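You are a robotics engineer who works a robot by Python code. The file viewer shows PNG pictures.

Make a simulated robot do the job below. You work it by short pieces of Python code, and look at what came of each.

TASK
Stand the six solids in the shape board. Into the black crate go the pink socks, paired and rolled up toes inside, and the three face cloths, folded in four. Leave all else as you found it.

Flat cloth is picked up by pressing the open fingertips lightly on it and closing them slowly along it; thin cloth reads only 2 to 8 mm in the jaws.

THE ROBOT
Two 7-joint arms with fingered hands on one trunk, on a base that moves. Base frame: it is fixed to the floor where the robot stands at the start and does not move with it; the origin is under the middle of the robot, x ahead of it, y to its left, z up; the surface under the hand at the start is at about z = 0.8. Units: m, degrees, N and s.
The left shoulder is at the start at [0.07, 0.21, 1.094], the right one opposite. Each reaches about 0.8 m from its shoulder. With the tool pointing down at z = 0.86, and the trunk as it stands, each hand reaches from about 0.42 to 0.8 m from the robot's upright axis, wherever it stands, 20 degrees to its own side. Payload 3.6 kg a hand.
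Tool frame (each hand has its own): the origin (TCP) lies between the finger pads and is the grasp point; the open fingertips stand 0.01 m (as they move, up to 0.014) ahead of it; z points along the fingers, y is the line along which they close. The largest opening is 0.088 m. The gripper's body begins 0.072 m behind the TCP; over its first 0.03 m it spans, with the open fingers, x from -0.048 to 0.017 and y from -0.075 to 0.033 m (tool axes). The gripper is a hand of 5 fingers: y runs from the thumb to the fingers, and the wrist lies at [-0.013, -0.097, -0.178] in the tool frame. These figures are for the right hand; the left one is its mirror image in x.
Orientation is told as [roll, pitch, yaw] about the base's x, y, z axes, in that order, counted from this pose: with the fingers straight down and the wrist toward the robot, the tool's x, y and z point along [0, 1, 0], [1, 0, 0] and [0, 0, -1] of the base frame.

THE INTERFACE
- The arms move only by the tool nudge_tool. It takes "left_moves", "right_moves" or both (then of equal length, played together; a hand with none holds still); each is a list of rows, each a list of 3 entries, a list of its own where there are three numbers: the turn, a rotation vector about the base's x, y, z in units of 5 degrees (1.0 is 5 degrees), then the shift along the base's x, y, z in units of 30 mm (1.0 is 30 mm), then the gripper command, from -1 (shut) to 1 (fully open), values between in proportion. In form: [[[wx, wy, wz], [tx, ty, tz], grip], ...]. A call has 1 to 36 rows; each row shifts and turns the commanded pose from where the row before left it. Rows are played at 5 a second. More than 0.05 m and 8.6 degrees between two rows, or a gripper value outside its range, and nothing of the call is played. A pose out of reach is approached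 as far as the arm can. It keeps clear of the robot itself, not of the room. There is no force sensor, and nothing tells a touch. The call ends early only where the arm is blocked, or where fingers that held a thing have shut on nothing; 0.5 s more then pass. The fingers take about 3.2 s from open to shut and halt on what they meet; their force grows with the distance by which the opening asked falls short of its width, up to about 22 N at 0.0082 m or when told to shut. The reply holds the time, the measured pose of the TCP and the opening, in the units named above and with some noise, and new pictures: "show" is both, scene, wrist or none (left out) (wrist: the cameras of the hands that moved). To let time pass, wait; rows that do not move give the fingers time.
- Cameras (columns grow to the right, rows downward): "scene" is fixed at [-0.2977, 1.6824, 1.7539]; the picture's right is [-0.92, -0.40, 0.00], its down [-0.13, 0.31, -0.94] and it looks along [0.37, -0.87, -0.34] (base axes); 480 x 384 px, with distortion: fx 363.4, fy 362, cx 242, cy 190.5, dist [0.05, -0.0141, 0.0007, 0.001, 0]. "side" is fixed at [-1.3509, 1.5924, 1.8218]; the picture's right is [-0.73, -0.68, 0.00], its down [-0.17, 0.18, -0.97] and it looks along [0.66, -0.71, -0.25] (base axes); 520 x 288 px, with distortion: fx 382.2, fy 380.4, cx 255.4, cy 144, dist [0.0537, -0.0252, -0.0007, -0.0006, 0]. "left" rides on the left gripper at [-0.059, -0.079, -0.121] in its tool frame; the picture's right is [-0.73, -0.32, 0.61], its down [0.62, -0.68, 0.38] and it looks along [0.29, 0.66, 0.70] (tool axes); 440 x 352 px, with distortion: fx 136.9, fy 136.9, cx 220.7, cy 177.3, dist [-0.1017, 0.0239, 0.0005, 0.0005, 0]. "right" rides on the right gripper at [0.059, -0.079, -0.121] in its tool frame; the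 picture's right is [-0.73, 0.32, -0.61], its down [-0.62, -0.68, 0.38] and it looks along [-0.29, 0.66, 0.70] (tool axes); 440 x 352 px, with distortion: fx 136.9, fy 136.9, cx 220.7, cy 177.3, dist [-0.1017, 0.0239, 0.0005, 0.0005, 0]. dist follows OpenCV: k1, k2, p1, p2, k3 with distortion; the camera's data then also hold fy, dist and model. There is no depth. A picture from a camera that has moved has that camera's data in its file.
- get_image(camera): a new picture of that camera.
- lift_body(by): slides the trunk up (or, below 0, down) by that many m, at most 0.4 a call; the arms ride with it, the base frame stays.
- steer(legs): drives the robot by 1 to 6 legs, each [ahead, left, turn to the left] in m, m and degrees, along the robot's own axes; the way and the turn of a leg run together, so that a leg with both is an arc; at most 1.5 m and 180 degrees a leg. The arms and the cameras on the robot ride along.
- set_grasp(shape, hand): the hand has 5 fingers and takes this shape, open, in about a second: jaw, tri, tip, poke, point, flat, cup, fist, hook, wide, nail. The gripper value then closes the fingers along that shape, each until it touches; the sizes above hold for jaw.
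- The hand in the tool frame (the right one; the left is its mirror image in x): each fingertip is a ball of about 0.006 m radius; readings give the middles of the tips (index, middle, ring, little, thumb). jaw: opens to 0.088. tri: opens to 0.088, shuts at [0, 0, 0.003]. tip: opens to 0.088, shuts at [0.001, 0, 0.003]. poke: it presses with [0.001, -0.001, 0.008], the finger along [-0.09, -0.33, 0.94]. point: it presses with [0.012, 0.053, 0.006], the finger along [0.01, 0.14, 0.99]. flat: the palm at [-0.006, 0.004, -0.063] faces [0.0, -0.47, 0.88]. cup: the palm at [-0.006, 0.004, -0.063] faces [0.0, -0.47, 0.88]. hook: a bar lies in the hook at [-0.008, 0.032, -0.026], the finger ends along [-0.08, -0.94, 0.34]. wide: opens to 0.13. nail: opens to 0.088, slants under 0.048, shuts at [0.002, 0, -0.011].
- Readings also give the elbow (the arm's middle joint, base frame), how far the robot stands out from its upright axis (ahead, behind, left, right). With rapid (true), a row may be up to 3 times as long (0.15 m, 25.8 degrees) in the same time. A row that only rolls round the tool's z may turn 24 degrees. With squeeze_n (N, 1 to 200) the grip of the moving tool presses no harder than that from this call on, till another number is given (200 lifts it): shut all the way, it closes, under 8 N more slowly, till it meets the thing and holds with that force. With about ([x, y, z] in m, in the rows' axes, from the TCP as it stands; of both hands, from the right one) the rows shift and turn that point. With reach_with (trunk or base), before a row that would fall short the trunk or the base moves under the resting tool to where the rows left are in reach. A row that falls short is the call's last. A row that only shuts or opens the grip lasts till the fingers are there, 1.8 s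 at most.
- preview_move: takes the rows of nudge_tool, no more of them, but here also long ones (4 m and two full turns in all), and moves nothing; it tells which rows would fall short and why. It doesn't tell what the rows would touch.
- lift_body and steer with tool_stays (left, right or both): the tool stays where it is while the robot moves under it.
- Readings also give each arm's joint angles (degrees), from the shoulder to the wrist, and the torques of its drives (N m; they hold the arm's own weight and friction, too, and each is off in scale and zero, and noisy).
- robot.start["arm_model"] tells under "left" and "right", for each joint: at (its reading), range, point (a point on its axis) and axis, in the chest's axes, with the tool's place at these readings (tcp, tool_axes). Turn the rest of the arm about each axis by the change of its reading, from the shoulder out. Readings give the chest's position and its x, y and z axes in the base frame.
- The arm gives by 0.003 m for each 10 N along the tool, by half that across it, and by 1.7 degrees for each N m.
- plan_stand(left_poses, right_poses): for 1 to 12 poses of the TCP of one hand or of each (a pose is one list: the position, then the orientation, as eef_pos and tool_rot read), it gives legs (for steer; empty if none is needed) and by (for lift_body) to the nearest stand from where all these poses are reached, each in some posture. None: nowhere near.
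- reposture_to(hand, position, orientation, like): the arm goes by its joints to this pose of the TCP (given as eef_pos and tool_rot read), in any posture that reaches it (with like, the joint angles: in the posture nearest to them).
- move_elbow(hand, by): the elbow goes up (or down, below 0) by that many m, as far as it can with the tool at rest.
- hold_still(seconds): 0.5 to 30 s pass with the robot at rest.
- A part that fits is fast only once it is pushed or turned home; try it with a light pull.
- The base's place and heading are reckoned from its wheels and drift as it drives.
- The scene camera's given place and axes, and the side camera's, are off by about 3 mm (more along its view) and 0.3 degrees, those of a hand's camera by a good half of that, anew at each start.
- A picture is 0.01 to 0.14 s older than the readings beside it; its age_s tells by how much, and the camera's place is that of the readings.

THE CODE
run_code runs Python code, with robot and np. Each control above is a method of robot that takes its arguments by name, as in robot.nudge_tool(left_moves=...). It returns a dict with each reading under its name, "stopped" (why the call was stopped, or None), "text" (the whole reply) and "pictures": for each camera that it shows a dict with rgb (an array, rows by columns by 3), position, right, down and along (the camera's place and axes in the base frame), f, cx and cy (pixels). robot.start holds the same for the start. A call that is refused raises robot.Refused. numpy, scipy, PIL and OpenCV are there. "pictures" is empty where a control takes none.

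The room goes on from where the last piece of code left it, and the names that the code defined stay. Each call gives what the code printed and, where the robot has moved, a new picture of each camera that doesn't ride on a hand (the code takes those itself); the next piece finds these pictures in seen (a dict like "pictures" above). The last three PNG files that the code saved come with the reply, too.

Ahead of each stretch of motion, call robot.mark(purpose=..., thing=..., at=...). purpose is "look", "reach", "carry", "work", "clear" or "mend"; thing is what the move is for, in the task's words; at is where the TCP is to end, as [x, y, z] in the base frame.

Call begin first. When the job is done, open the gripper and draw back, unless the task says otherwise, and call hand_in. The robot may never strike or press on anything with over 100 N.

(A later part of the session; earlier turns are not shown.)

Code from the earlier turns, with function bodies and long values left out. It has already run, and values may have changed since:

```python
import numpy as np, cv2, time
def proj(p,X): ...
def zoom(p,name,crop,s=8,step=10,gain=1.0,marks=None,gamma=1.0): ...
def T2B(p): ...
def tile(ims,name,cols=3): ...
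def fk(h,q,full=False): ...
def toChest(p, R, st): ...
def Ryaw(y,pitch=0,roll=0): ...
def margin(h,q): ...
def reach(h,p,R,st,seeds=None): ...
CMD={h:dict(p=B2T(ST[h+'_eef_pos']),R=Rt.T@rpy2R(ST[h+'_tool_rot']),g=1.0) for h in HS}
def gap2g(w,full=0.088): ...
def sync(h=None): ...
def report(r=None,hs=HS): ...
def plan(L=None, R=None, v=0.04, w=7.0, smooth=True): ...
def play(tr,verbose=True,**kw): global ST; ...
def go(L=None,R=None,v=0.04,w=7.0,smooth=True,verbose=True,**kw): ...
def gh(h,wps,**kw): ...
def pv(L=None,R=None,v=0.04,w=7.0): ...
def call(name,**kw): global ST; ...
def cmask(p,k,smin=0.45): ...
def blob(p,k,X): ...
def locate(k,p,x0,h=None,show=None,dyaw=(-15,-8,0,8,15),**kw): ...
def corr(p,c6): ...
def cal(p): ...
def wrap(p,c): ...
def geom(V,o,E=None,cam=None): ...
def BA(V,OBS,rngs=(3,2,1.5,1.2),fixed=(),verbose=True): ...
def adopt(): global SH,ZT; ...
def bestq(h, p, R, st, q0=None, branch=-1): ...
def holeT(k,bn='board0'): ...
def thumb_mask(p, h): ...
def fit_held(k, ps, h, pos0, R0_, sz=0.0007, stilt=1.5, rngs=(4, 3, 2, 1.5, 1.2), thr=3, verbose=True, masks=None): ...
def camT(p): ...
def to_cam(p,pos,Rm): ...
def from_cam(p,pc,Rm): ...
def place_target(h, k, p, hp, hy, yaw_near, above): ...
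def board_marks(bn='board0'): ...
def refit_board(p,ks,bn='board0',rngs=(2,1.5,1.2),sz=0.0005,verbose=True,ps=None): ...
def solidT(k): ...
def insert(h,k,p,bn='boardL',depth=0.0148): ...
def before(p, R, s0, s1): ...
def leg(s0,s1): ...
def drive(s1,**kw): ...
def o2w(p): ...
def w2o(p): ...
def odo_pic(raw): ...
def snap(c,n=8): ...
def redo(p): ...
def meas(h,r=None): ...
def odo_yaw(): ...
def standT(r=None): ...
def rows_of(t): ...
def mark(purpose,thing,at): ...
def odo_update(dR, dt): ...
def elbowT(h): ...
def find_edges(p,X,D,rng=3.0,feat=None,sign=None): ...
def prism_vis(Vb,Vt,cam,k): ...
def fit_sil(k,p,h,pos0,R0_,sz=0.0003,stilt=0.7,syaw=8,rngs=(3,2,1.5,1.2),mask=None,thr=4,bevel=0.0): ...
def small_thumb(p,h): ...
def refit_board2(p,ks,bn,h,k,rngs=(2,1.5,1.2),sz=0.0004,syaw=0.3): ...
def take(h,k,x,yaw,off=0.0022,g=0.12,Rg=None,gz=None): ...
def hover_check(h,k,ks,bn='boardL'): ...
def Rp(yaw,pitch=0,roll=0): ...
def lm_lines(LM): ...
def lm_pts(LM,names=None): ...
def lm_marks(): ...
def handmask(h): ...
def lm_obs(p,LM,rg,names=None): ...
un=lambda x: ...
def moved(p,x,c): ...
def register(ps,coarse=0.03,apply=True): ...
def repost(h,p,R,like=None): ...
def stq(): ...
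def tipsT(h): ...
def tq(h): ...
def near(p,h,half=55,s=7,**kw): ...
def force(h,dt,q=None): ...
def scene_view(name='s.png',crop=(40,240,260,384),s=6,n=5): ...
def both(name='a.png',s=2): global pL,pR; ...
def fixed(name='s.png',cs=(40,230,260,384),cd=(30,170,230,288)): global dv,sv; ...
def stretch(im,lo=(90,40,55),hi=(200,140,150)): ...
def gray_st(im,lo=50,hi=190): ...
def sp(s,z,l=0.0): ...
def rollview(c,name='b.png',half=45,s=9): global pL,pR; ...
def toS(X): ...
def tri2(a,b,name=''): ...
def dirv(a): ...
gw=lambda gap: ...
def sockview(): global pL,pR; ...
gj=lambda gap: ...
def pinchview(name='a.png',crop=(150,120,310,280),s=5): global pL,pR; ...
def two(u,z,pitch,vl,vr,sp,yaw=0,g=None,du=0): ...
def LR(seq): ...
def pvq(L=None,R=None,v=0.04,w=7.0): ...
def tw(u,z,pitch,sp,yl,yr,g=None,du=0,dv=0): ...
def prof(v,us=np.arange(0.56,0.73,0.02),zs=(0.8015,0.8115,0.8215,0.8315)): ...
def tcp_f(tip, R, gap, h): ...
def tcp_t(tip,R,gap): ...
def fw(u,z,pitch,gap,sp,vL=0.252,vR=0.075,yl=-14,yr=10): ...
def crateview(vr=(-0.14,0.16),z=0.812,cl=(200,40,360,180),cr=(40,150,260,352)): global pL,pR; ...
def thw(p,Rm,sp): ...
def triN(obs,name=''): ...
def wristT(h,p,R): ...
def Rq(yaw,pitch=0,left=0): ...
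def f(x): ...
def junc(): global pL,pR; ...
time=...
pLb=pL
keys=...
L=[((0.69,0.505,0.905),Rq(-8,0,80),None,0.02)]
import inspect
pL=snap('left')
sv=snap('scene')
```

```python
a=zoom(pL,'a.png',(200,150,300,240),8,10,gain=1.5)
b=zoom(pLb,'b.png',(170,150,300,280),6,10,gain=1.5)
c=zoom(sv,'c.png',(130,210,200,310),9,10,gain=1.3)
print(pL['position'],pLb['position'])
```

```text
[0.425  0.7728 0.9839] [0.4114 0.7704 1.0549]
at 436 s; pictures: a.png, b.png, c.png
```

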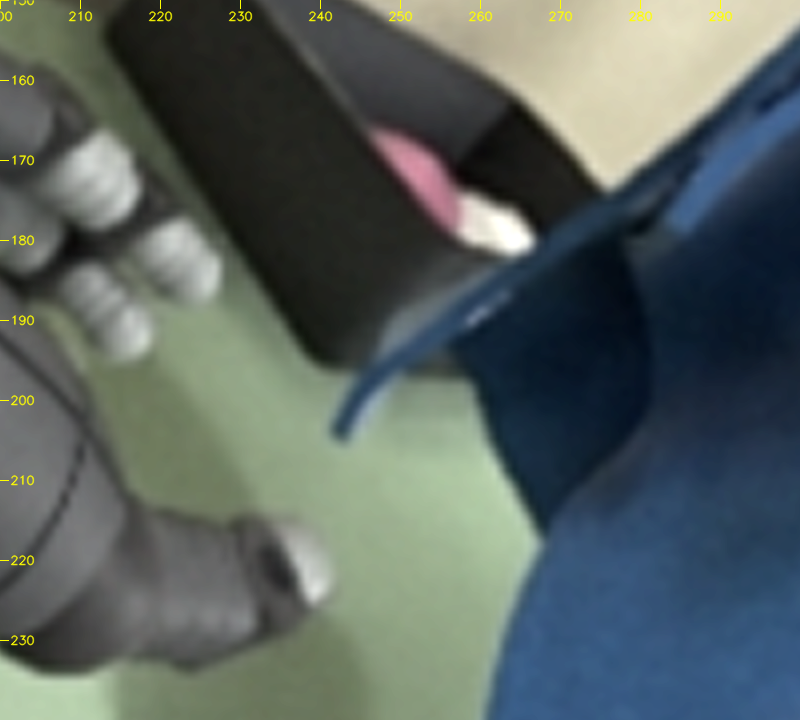

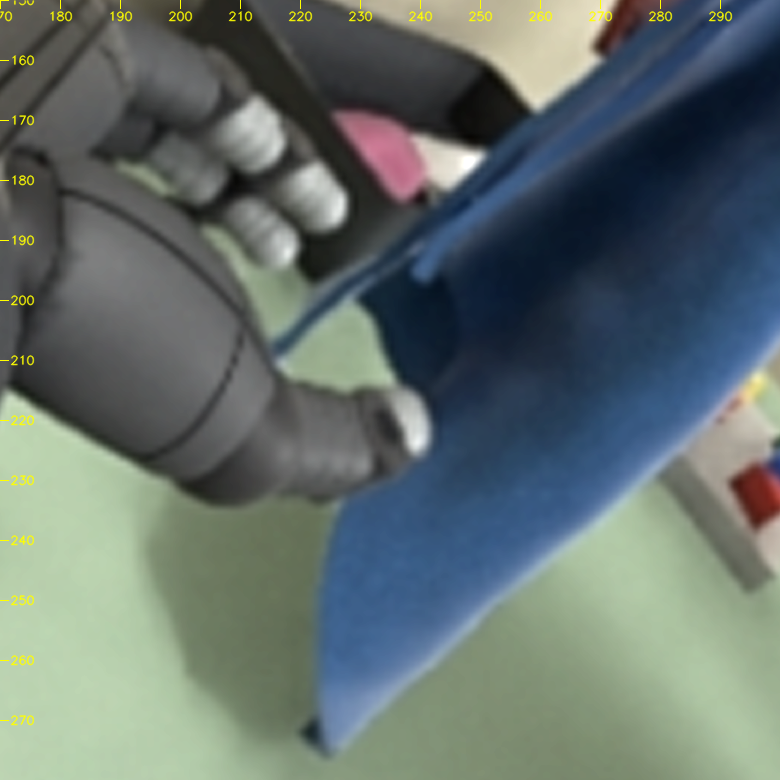

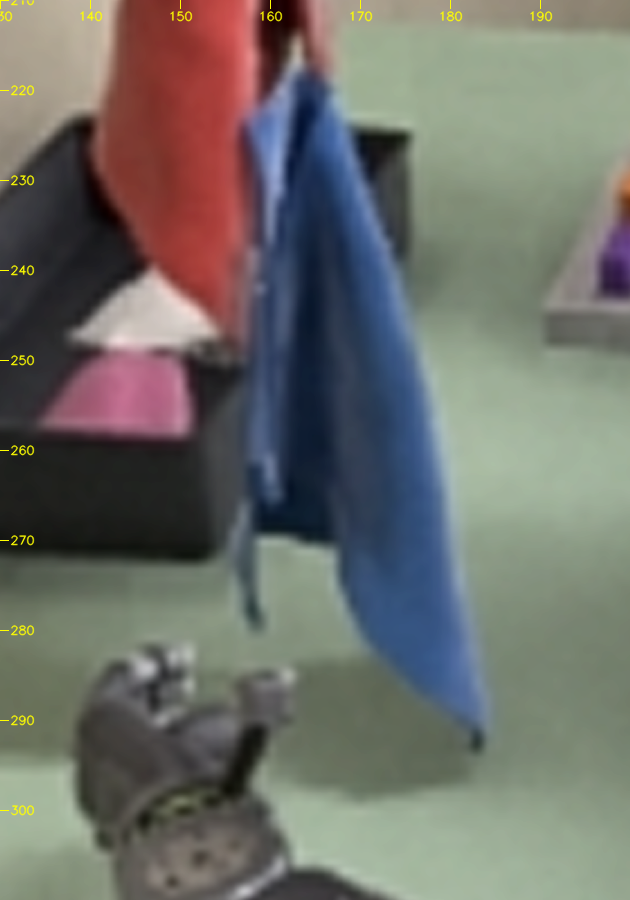

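```python
S=triN([(pL,(242.3,204.8)),(sv,(158.3,280.0))],'S')
Q=triN([(pL,(283.5,179.5)),(pLb,(240,196.8)),(sv,(160.6,266.0))],'Q')
Q=triN([(pL,(283.5,179.5)),(pLb,(240,196.8))],'Q2')
Tt=triN([(pL,(248,277)),(pLb,(220.3,272)),(sv,(183,293.3))],'T')
print(tipsT('left'))
# check fingertip projection
tp=tipsT('left')
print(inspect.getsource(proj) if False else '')
```

```text
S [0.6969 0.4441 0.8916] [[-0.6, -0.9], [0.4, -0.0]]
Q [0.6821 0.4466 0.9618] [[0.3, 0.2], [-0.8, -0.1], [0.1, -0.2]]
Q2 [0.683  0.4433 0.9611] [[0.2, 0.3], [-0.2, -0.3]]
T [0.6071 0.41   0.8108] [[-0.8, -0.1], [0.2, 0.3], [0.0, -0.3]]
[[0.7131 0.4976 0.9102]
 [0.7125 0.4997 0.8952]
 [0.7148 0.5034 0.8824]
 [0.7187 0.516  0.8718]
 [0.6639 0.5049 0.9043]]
at 436 s; pictures: none, as the robot has not moved
```

```python
tgt=np.array([0.703,0.426,0.910])
mark('reach','blue face cloth (corner)',tgt)
L=[(np.array([0.700,0.470,0.909]),Rq(0,0,80),None,0.02),(tgt,Rq(2,0,80),None,0.015)]
if pvq(L=L):
    go(L=L)
pL=snap('left'); sv=snap('scene')
a=zoom(pL,'a.png',(170,120,330,280),6,10,gain=1.5)
c=zoom(sv,'c.png',(130,210,200,310),9,10,gain=1.3)
```

```text
5 rows: every row is in reach
t 437.5 stopped: None chest [0.207 0.401 1.193]
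  left T [0.7021 0.4247 0.9099] rpy [-79.6  -0.2   1.9] err mm [-0.9 -1.3 -0.1] gap 0.0364 q [30.6, 43.3, -63.5, 103.8, 133.6, 2.2, -3.3]
at 438 s; pictures: scene, side, a.png, c.png
```

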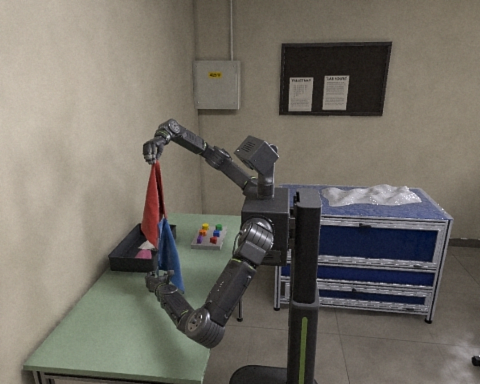

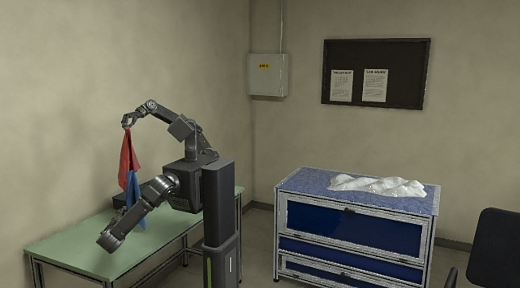

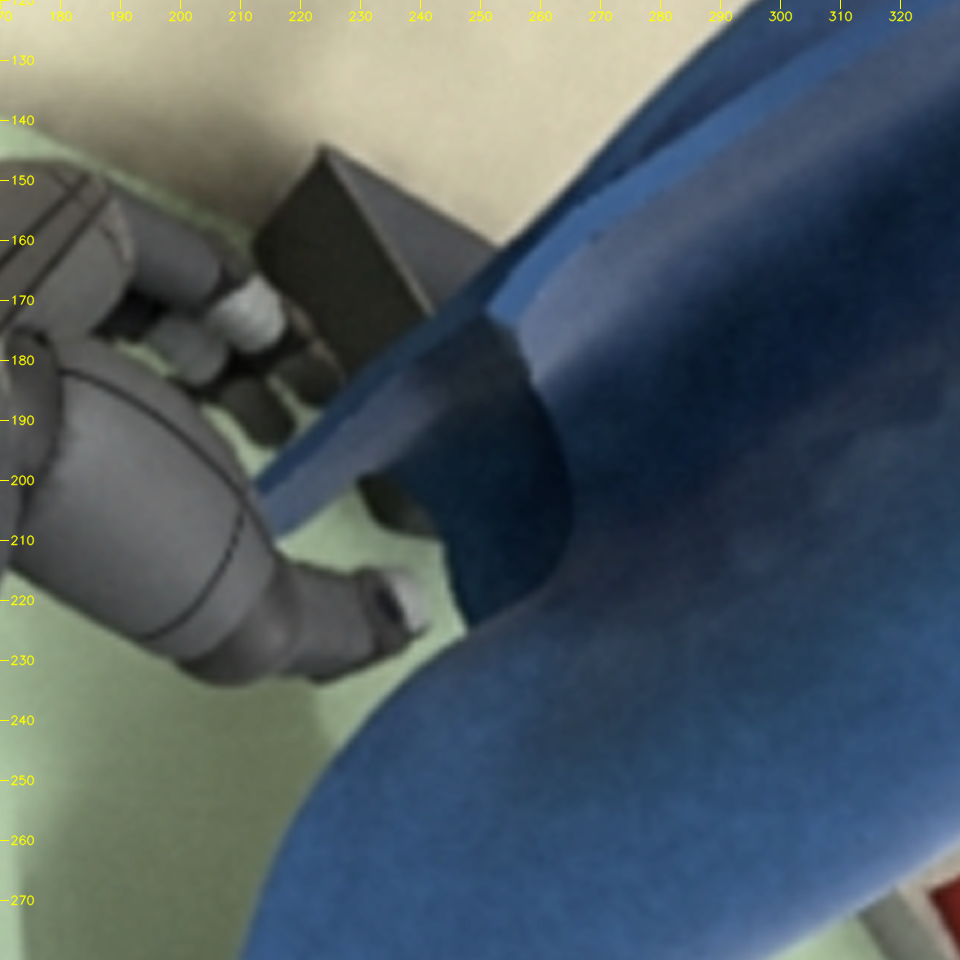

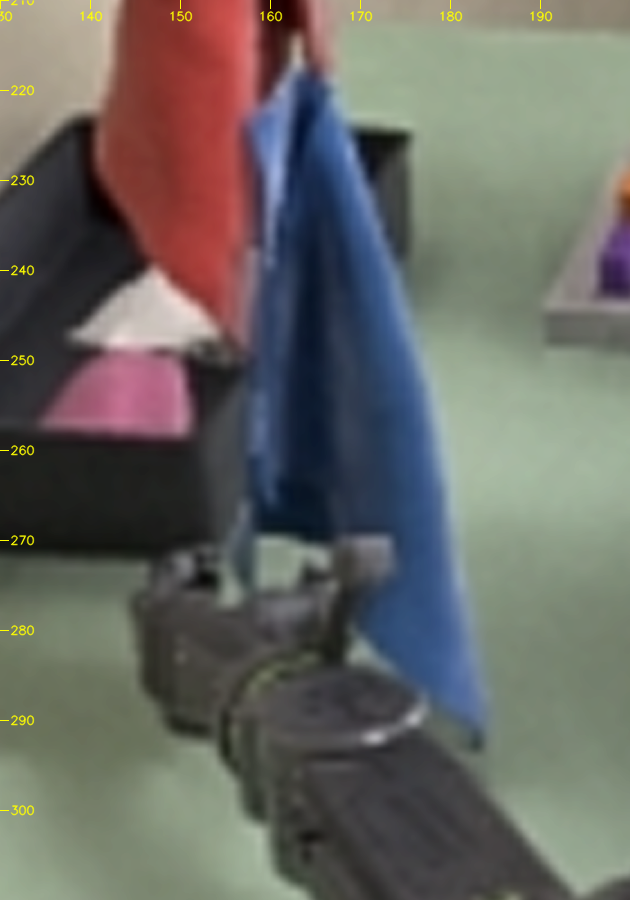

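```python
K=triN([(pL,(229.5,199.3)),(pLb,(229.5,199.7))],'kink')
print(proj(pL,S), proj(pL,meas('left')[0]) if isinstance(meas('left'),tuple) else meas('left'))
```

```text
kink [0.7046 0.4149 0.9181] [[3.9, -2.6], [-2.1, 1.8]]
[263.0467 190.2809] [272.4128 187.5101]
at 438 s; pictures: none, as the robot has not moved
```

```python
print(meas('left'))
def pj(p,x): return proj(p,T2B(np.array(x,float)))
for nm,x in [('S',S),('tcp',(0.702,0.4247,0.91)),('edge.02',S+np.array([0.007,-0.019,0])),('edge.04',S+np.array([0.014,-0.038,0])),('edge.06',S+np.array([0.018,-0.057,0])),('edge.08',S+np.array([0.016,-0.076,0])),('e.06up',S+np.array([0.018,-0.057,0.015])),('rim.02',S+np.array([0.003,0,0.02])),('rim.04',S+np.array([0.003,0,0.04]))]:
    print(nm,pj(pL,x),pj(sv,x))
```

```text
(array([0.7021, 0.4247, 0.9099]), array([[-0.0024,  0.9995,  0.0326],
       [ 0.1805,  0.0325, -0.983 ],
       [-0.9836,  0.0035, -0.1805]]))
S [201.6772 212.2039] [158.694  279.9761]
tcp [223.7173 201.2575] [158.7838 273.5112]
edge.02 [213.4788 209.3102] [158.6314 277.3143]
edge.04 [223.1591 206.9019] [158.5699 274.7173]
edge.06 [231.9711 206.5681] [159.1822 272.2262]
edge.08 [241.1179 209.4919] [161.1107 269.8785]
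e.06up [238.9545 200.0627] [158.9219 269.2064]
rim.02 [211.6321 198.5951] [157.6328 275.7809]
rim.04 [223.6125 185.7311] [157.2649 271.5986]
at 438 s; pictures: none, as the robot has not moved
```

```python
go(L=[(None,None,-1,1),(None,None,-1,2)],smooth=False)
pL=snap('left'); sv=snap('scene')
a=zoom(pL,'a.png',(170,120,330,280),6,10,gain=1.5)
c=zoom(sv,'c.png',(130,210,200,310),9,10,gain=1.3)
```

```text
t 439.9 stopped: None chest [0.207 0.401 1.193]
  left T [0.7024 0.425  0.9099] rpy [-79.6  -0.1   1.9] err mm [-0.6 -1.  -0.1] gap 0.0 q [30.7, 43.3, -63.6, 103.8, 133.6, 2.1, -3.2]
at 441 s; pictures: scene, side, a.png, c.png
```

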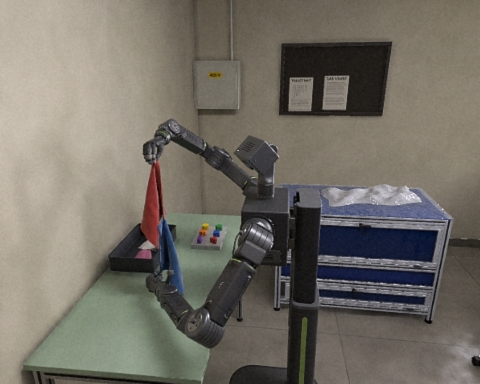

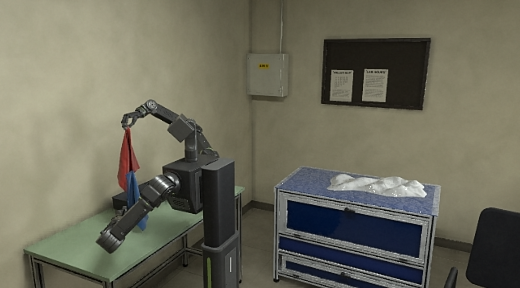

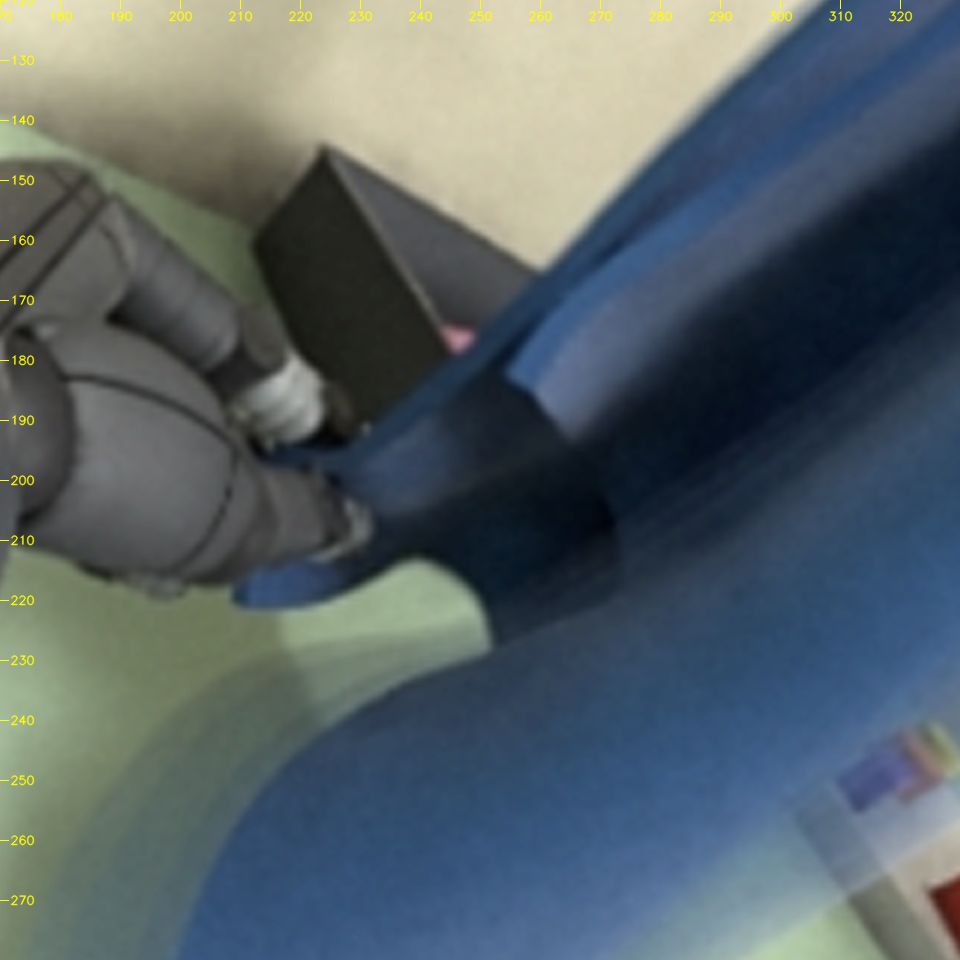

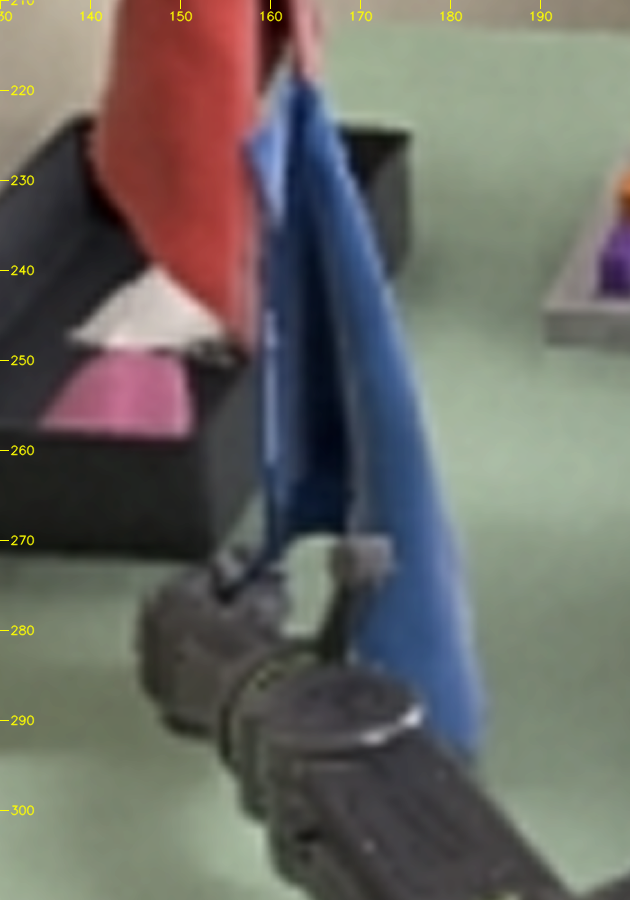

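```python
from scipy.spatial.transform import Rotation as Rot, Slerp
def slerpR(R0,R1,t): return Slerp([0,1],Rot.from_matrix([R0,R1]))([t]).as_matrix()[0]
pl0,Rl0=CMD['left']['p'],CMD['left']['R']; 
print(CMD['left'],CMD['right'])
pl0,Rl0=meas('left'); pr0,Rr0=meas('right')
M0=(pl0+pr0)/2; M1=np.array([0.66,0.42,1.15])
th0=np.arctan2(pr0[2]-pl0[2],pl0[1]-pr0[1]); th1=np.radians(-4)
L=[];R=[]
n=6
for i in range(1,n+1):
    t=i/n; th=th0+(th1-th0)*t; M=M0+(M1-M0)*t; d=0.234
    e=np.array([0,np.cos(th),-np.sin(th)])
    L.append((M+d*e,slerpR(Rl0,Rq(-12,-10,10),t),None,3))
    R.append((M-d*e,slerpR(Rr0,Rq(15,-10,-10),t),None,3))
for a,b in zip(L,R): print(a[0].round(3),b[0].round(3))
print(pvq(L=L,R=R))
```

```text
{'p': array([0.703, 0.426, 0.91 ]), 'R': array([[-0.0061,  0.9994,  0.0344],
       [ 0.1735,  0.0349, -0.9842],
       [-0.9848,  0.    , -0.1736]]), 'g': -1.0} {'p': array([0.69, 0.4 , 1.39]), 'R': array([[-0.9519,  0.2962, -0.078 ],
       [ 0.2088,  0.8138,  0.5424],
       [ 0.2241,  0.5   , -0.8365]]), 'g': -1.0}
[0.69  0.487 0.928] [0.69  0.34  1.372]
[0.684 0.544 0.954] [0.684 0.286 1.345]
[0.678 0.591 0.995] [0.678 0.241 1.305]
[0.672 0.627 1.046] [0.672 0.208 1.254]
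[0.666 0.648 1.105] [0.666 0.189 1.195]
[0.66  0.653 1.166] [0.66  0.187 1.134]
18 rows: left hand would fall short: row 9, 10, 11, 12, 13, 14, 15, 16, 17, 18 (row 9: joint 3, 5 at its end (1 is at the shoulder); short by 0.009 m and 2.0 degrees; another posture of the arm reaches the last pose; with reach_with the robot looks for a place from whi
False
at 441 s; pictures: scene, side
```

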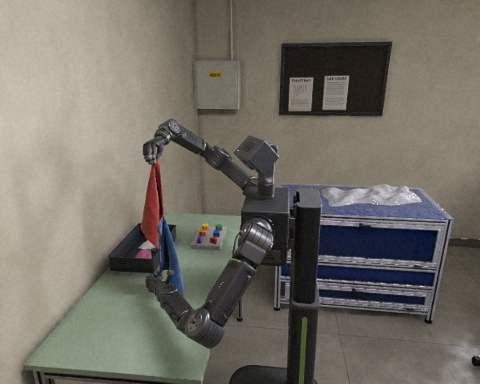

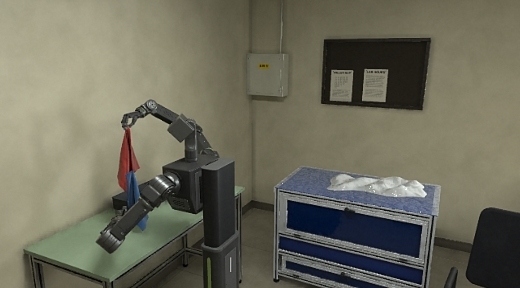

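```python
am=robot.start['arm_model']
for h in ['left','right']:
    print(h,[j['range'] for j in am[h]['joints']] if 'joints' in am[h] else am[h].keys())
st=tuple(standT())+(1.193,) if len(standT())==3 else standT()
print(st)
for a,b in zip(L,R):
    ml,ql=bestq('left',a[0],a[1],st); mr,qr=bestq('right',b[0],b[1],st)
    print(round(ml,1),np.round(ql),round(mr,1),np.round(qr))
```

```text
left dict_keys(['at', 'range', 'point', 'axis', 'slides', 'tcp', 'tool_axes'])
right dict_keys(['at', 'range', 'point', 'axis', 'slides', 'tcp', 'tool_axes'])
(np.float64(0.20857803181084553), np.float64(0.4120484247302689), np.float64(0.5634160237054837), 1.193)
32.1 [ 28.  54. -55. 112.  60. -10.  67.] 15.0 [112.  43. -68.  85. 129. -66.  -4.]
25.8 [ 37.  67. -60. 118.  64. -14.  64.] 15.3 [-37. 127.  68.  94. 149. -53. -12.]
20.6 [ 32.  74. -44. 123.  74. -27.  52.] 25.1 [-30. 119.  60. 103. 139. -51.  -3.]
17.1 [ 30.  78. -29. 127.  78. -41.  46.] 26.7 [-10. 119.  31. 112. 137. -42.  -0.]
15.1 [ 32.  71. -13. 128.  78. -66.  42.] 21.8 [ -5. 115.  22. 122. 117. -38.  19.]
16.3 [ -3. 118.  16. 128.  99. -38.  42.] 12.8 [ -8. 115.  17. 131.  90. -37.  47.]
at 441 s; pictures: none, as the robot has not moved
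```

```python
print(am['left']['range'],am['right']['range'])
def swing(M1,RL,RR,ul=0.0,pw=1.0,th1=-4,n=6,d=0.234,pwr=1.0):
    L=[];R=[]
    for i in range(1,n+1):
        t=i/n; th=th0+(np.radians(th1)-th0)*t; M=M0+(np.array(M1)-M0)*t
        e=np.array([0,np.cos(th),-np.sin(th)])
        L.append((M+d*e,slerpR(Rl0,RL,t**pw),None,3))
        R.append((M-d*e,slerpR(Rr0,RR,t**pwr),None,3))
    return L,R
for M1,RL,RR,pw in [((0.74,0.42,1.13),Rq(-12,-10,10),Rq(15,-10,-10),1.0),((0.74,0.42,1.13),Rq(-25,-25,20),Rq(25,-25,-20),1.0),((0.72,0.42,1.13),Rq(-30,-30,10),Rq(30,-30,-10),0.6),((0.74,0.42,1.13),Rq(-30,-30,10),Rq(30,-30,-10),1.5)]:
    L,R=swing(M1,RL,RR,pw=pw)
    print(pvq(L=L,R=R))
```

```text
[[-66.0, 170.0], [-23.0, 147.0], [-147.0, 147.0], [2.0, 144.0], [-164.0, 164.0], [-81.0, 81.0], [-172.0, 172.0]] [[-66.0, 170.0], [-23.0, 147.0], [-147.0, 147.0], [2.0, 144.0], [-164.0, 164.0], [-81.0, 81.0], [-172.0, 172.0]]
18 rows: left hand would fall short: row 10, 11, 12, 13, 14, 15, 16, 17, 18 (row 10: joint 3 at its end (1 is at the shoulder); short by 0.008 m and 2.0 degrees; another posture of the arm reaches the last pose; with reach_with the robot looks for a place from which th
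False
18 rows: every row is in reach
True
19 rows: every row is in reach
True
18 rows: every row is in reach
True
at 441 s; pictures: scene, side
```

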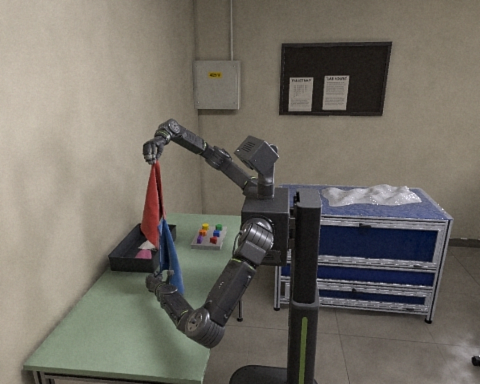

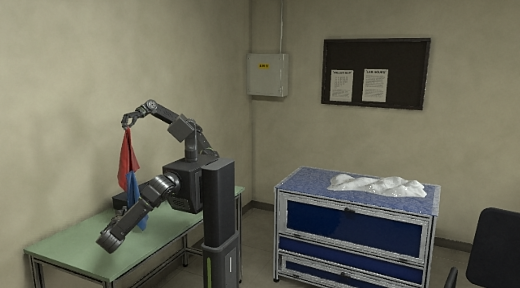

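```python
L,R=swing((0.735,0.42,1.15),Rq(-25,-25,20),Rq(25,-25,-20),pw=1.0)
if pvq(L=L,R=R):
    mark('work','red and blue face cloths (spread them)',L[-1][0])
    go(L=L,R=R)
    time.sleep(1.5)
    pL=snap('left');pR=snap('right');sv=snap('scene');dv=snap('side')
    a=zoom(pL,'a.png',(0,0,440,352),3,20,gain=1.3)
    b=zoom(pR,'b.png',(0,0,440,352),3,20,gain=1.3)
    c1=zoom(sv,'c.png',(80,160,240,330),5,20,gain=1.3)
    c2=zoom(dv,'c.png',(70,110,200,250),6,20,gain=1.3)
    tile([c1,c2],'c.png',2)
```

```text
18 rows: every row is in reach
t 446.2 stopped: None chest [0.207 0.401 1.192]
  left T [0.735  0.6521 1.1664] rpy [-20.2 -24.9 -24.9] err mm [-0.  -1.3  0.1] gap 0.0 q [81.9, 76.2, -65.5, 110.1, 106.6, -42.4, 6.7]
  right T [0.7357 0.1872 1.1337] rpy [ 19.9 -25.1  24.9] err mm [0.7 0.7 0. ] gap 0.0 q [99.9, 78.9, -91.9, 114.7, 104.5, -31.8, 9.5]
at 453 s; pictures: scene, side, a.png, b.png, c.png
```

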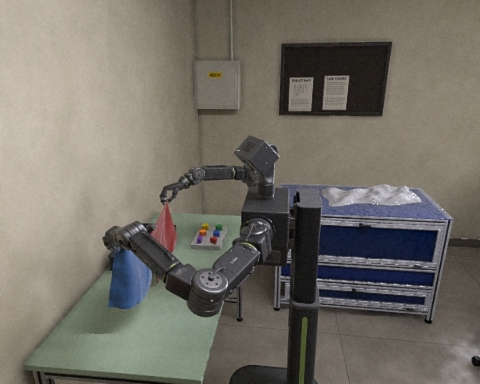

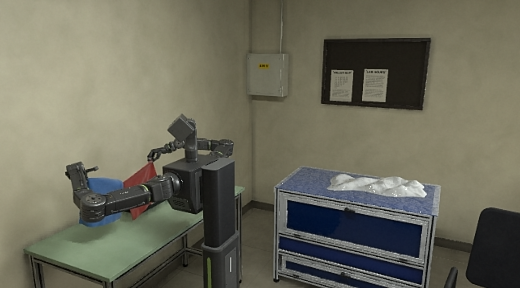

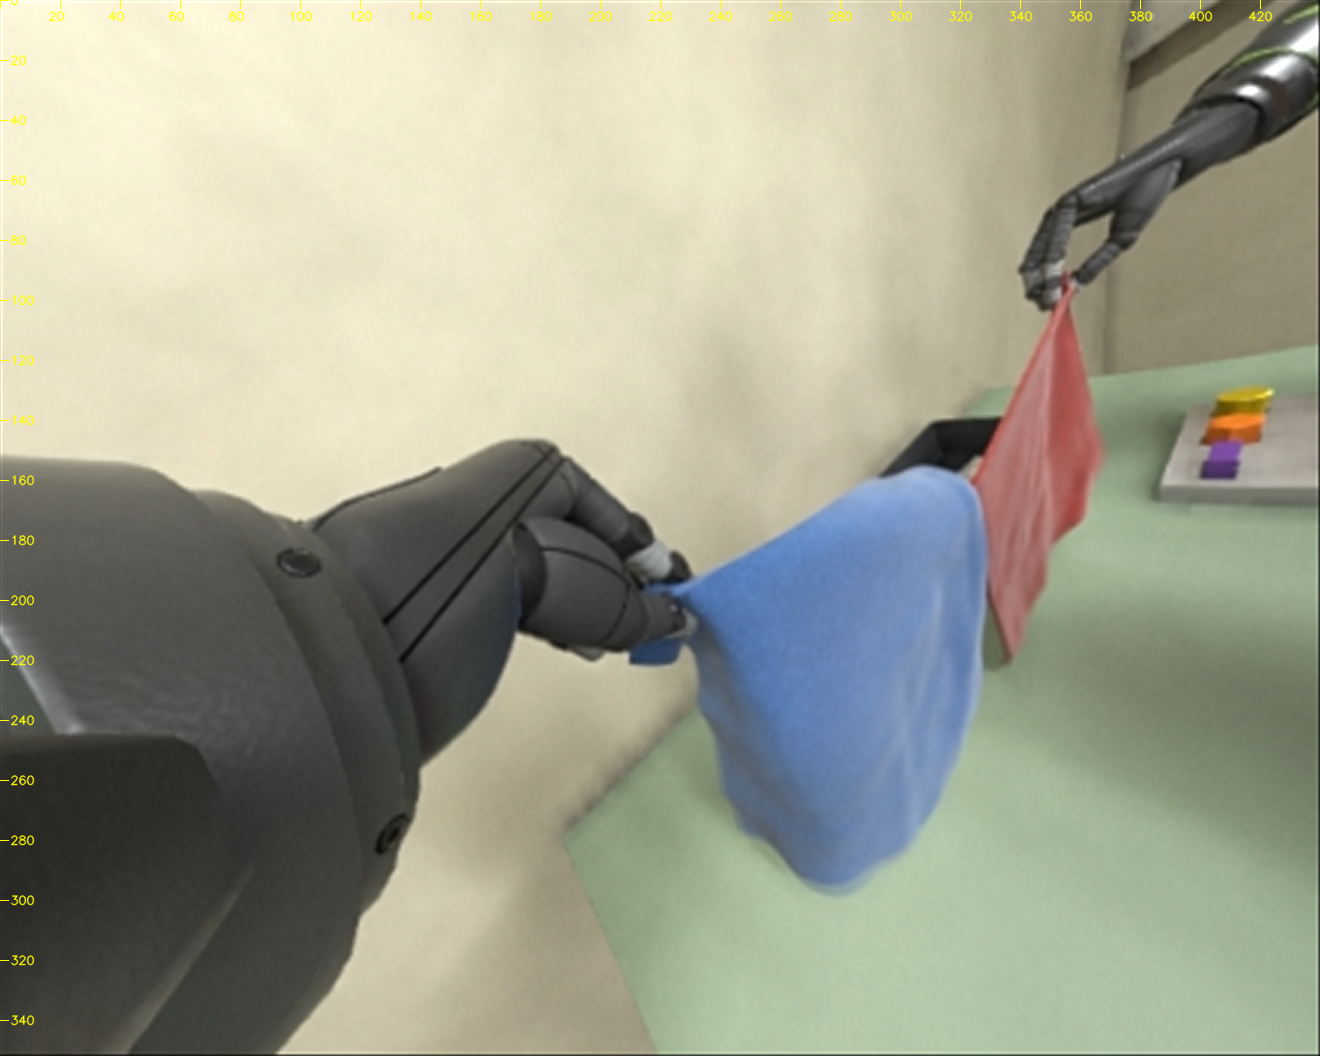

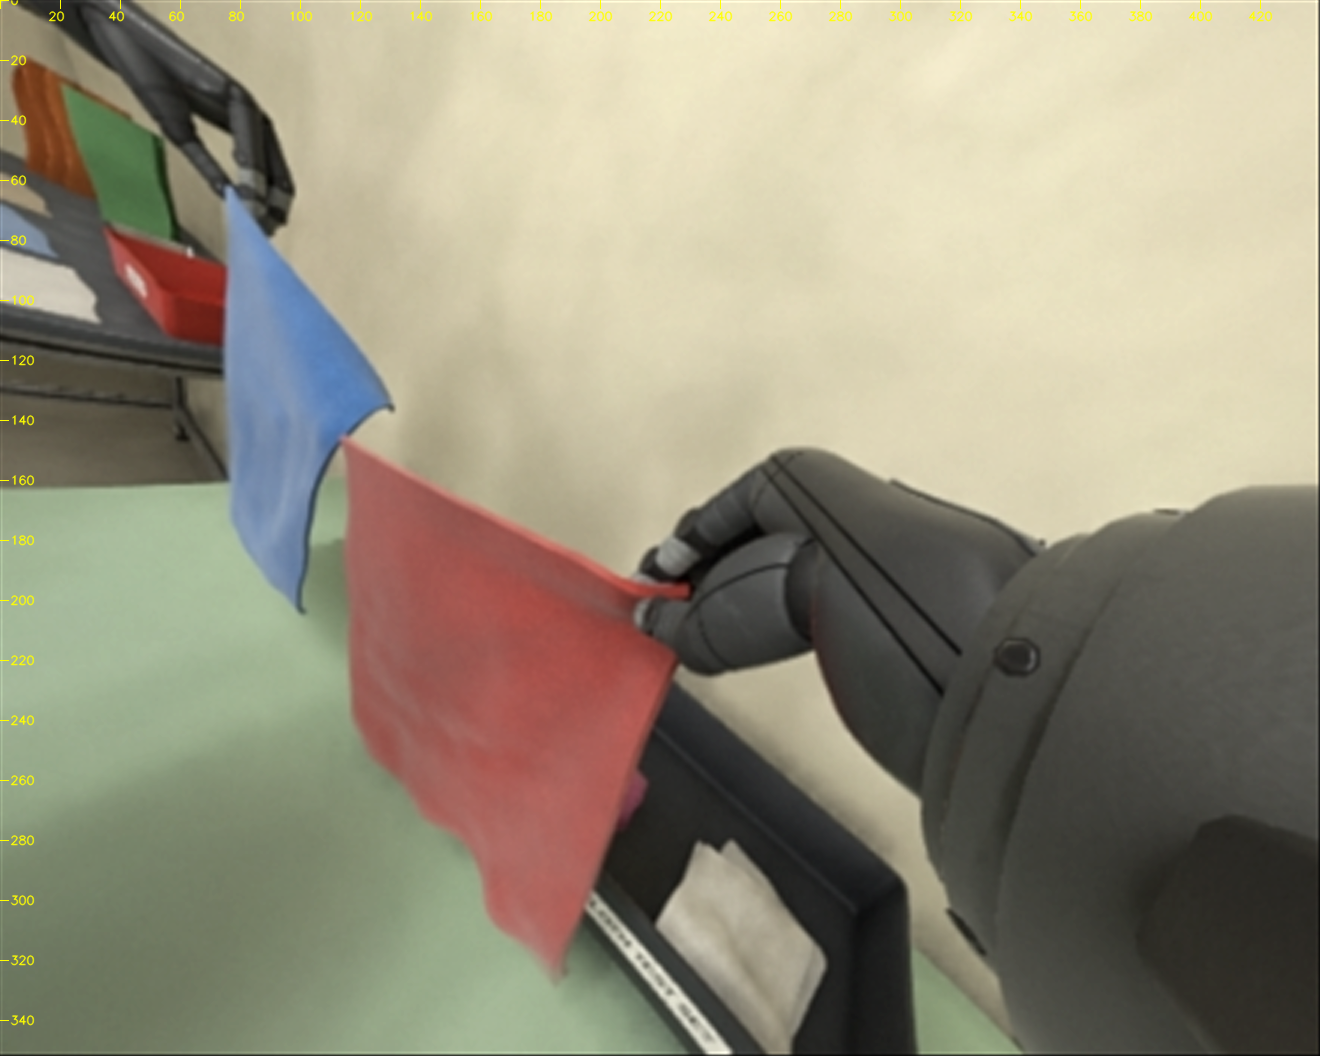

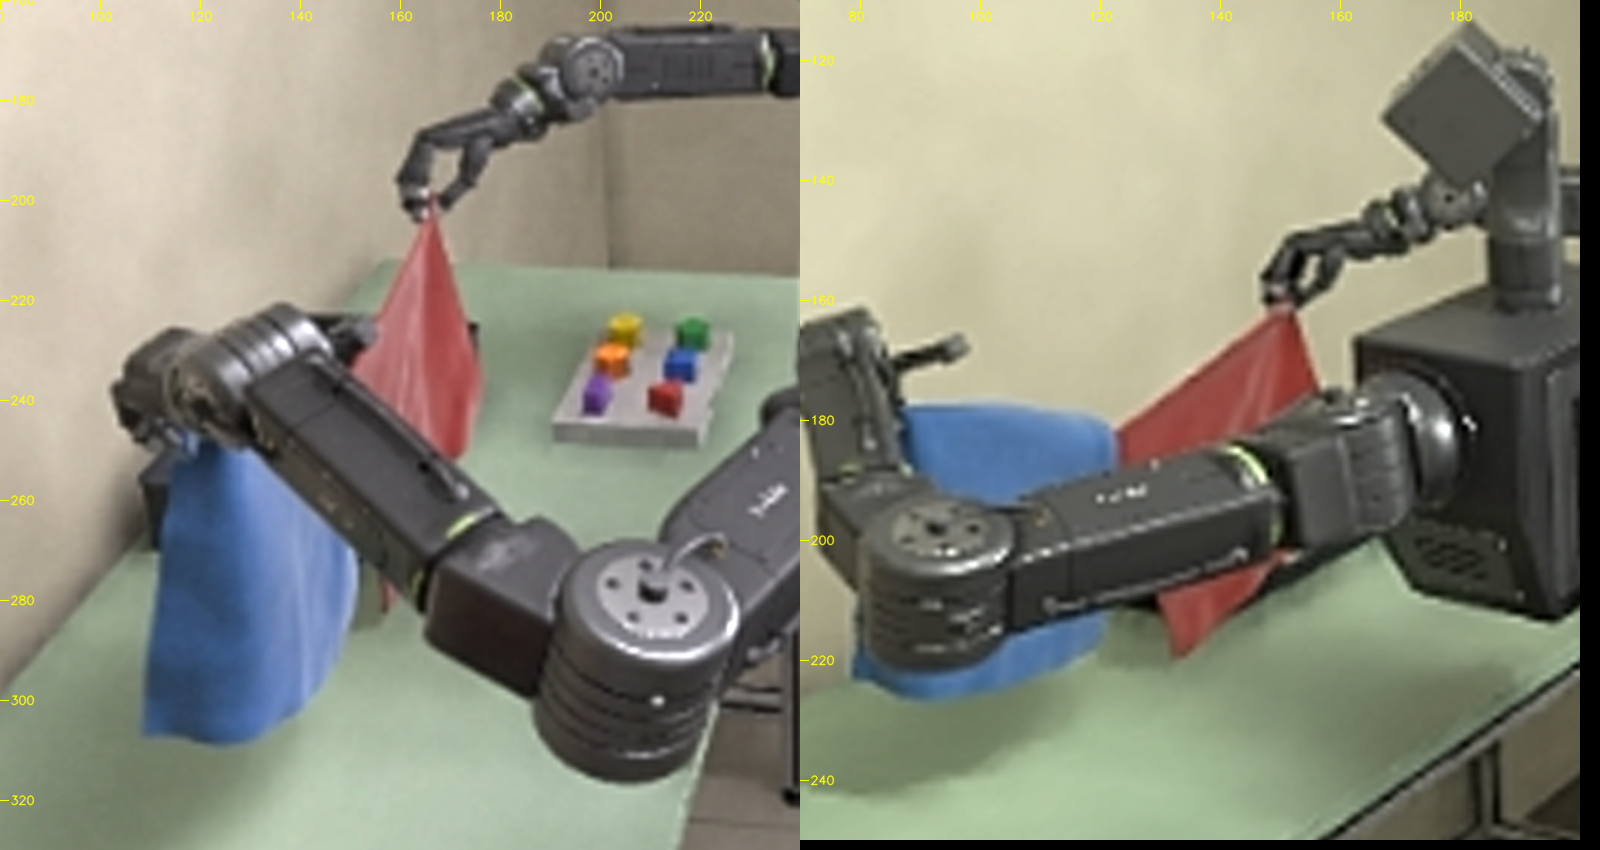

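```python
Lk=triN([(pR,(114.5,146)),(pL,(324.5,162)),(dv,(122.5,182.5))],'L')
C=triN([(pR,(118,240)),(pL,(336,221)),(dv,(133.5,219.5))],'C')
Tt=triN([(pR,(77,174)),(pL,(248,276)),(sv,(109,307.5))],'T')
print(np.linalg.norm(Lk-meas('left')[0]),np.linalg.norm(Lk-meas('right')[0]))
keys=[('right',(0.84,0.30,1.09),Rq(25,-25,-15)),('left',(0.84,0.785,1.12),Rq(-25,-25,15)),
('right',(0.535,0.30,0.82),Rq(30,-10,0)),('left',(0.49,0.785,0.82),Rq(-30,-10,0)),
('left',(0.715,0.67,0.811),Rq(-90,0,0)),('right',(0.50,0.67,0.811),Rq(90,0,0)),
('left',(0.715,0.52,0.935),Rq(-90,0,0)),('right',(0.50,0.52,0.935),Rq(90,0,0)),
('right',(0.76,0.415,0.811),Rq(90,0,0)),('left',(0.545,0.415,0.811),Rq(-90,0,0)),
('right',(0.76,0.565,0.935),Rq(90,0,0)),('left',(0.545,0.565,0.935),Rq(-90,0,0)),
('right',(0.65,0.47,0.814),Rq(20,0,0)),('left',(0.61,0.63,0.814),Rq(-20,0,0))]
for st in [(0.15,0.54,0,1.19),(0.19,0.54,0,1.19),(0.15,0.54,0,1.12),(0.19,0.54,0,1.12)]:
    print(st,[round(bestq(h,np.array(p),R_,st)[0]) for h,p,R_ in keys])
```

```text
L [0.7294 0.4248 1.0792] [[-0.6, 0.3], [-0.8, 0.2], [0.1, -0.2]]
C [0.7333 0.3686 0.831 ] [[-0.8, 1.9], [0.4, 0.5], [-0.9, -0.5]]
T [0.7751 0.6601 0.8938] [[19.2, -11.4], [13.0, 7.6], [8.2, 4.5]]
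0.2434716412795759 0.2438461367102382
(0.15, 0.54, 0, 1.19) [26, 25, 17, 10, 25, 25, 25, 15, 15, 26, 15, 26, 26, 25]
(0.19, 0.54, 0, 1.19) [25, 25, 11, 3, 25, 32, 25, 9, 25, 25, 25, 16, 25, 15]
(0.15, 0.54, 0, 1.12) [31, 27, 7, -99, 25, 29, 25, 15, 15, 26, 15, 15, 25, 15]
(0.19, 0.54, 0, 1.12) [25, 29, -99, -99, 25, 26, 25, 3, 25, 29, 25, 15, 16, 8]
at 453 s; pictures: none, as the robot has not moved
```

```python
mark('carry','red and blue face cloths (to the free part of the table)',(0.677,0.78,1.166))
drive(np.array([0.15,0.545,0.0]))
print(standT())
pL=snap('left');pR=snap('right')
register([pL,pR]);pL,pR=redo(pL),redo(pR)
print(standT()); report()
mk=lm_marks()
a=zoom(pL,'a.png',(180,80,440,352),4,20,gain=1.3,marks=mk)
b=zoom(pR,'b.png',(0,80,330,352),4,20,gain=1.3,marks=mk)
```

```text
stand [0.1484 0.5395 0.1634] None
t 455.1 stopped: None chest [0.152 0.533 1.192]
  left T [0.6791 0.7758 1.1661] rpy [-19.9 -24.7 -25.7] err mm [0. 0. 0.] gap 0.0 q [82.1, 76.1, -65.6, 110.2, 106.1, -42.7, 7.1]
  right T [0.6745 0.311  1.1334] rpy [ 20.  -25.1  24.2] err mm [0. 0. 0.] gap 0.0 q [99.9, 78.9, -91.9, 114.7, 104.5, -31.8, 9.5]
[0.1484 0.5395 0.1634]
register dT [-29.6754   3.2956   0.    ] 0.2007507942638213 n [78, 22] rms 0.9691879434156758
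ODO yaw 1.9641668179693061 stand [0.1187 0.5428 0.3642]
[0.1187 0.5428 0.3642]
t 455.1 stopped: None chest [0.152 0.533 1.192]
  left T [0.6486 0.7809 1.1661] rpy [-19.9 -24.7 -25.5] err mm [0. 0. 0.] gap 0.0 q [82.1, 76.1, -65.6, 110.2, 106.1, -42.7, 7.1]
  right T [0.6456 0.3161 1.1334] rpy [ 20.  -25.1  24.4] err mm [0. 0. 0.] gap 0.0 q [99.9, 78.9, -91.9, 114.7, 104.5, -31.8, 9.5]
at 459 s; pictures: scene, side, a.png, b.png
```

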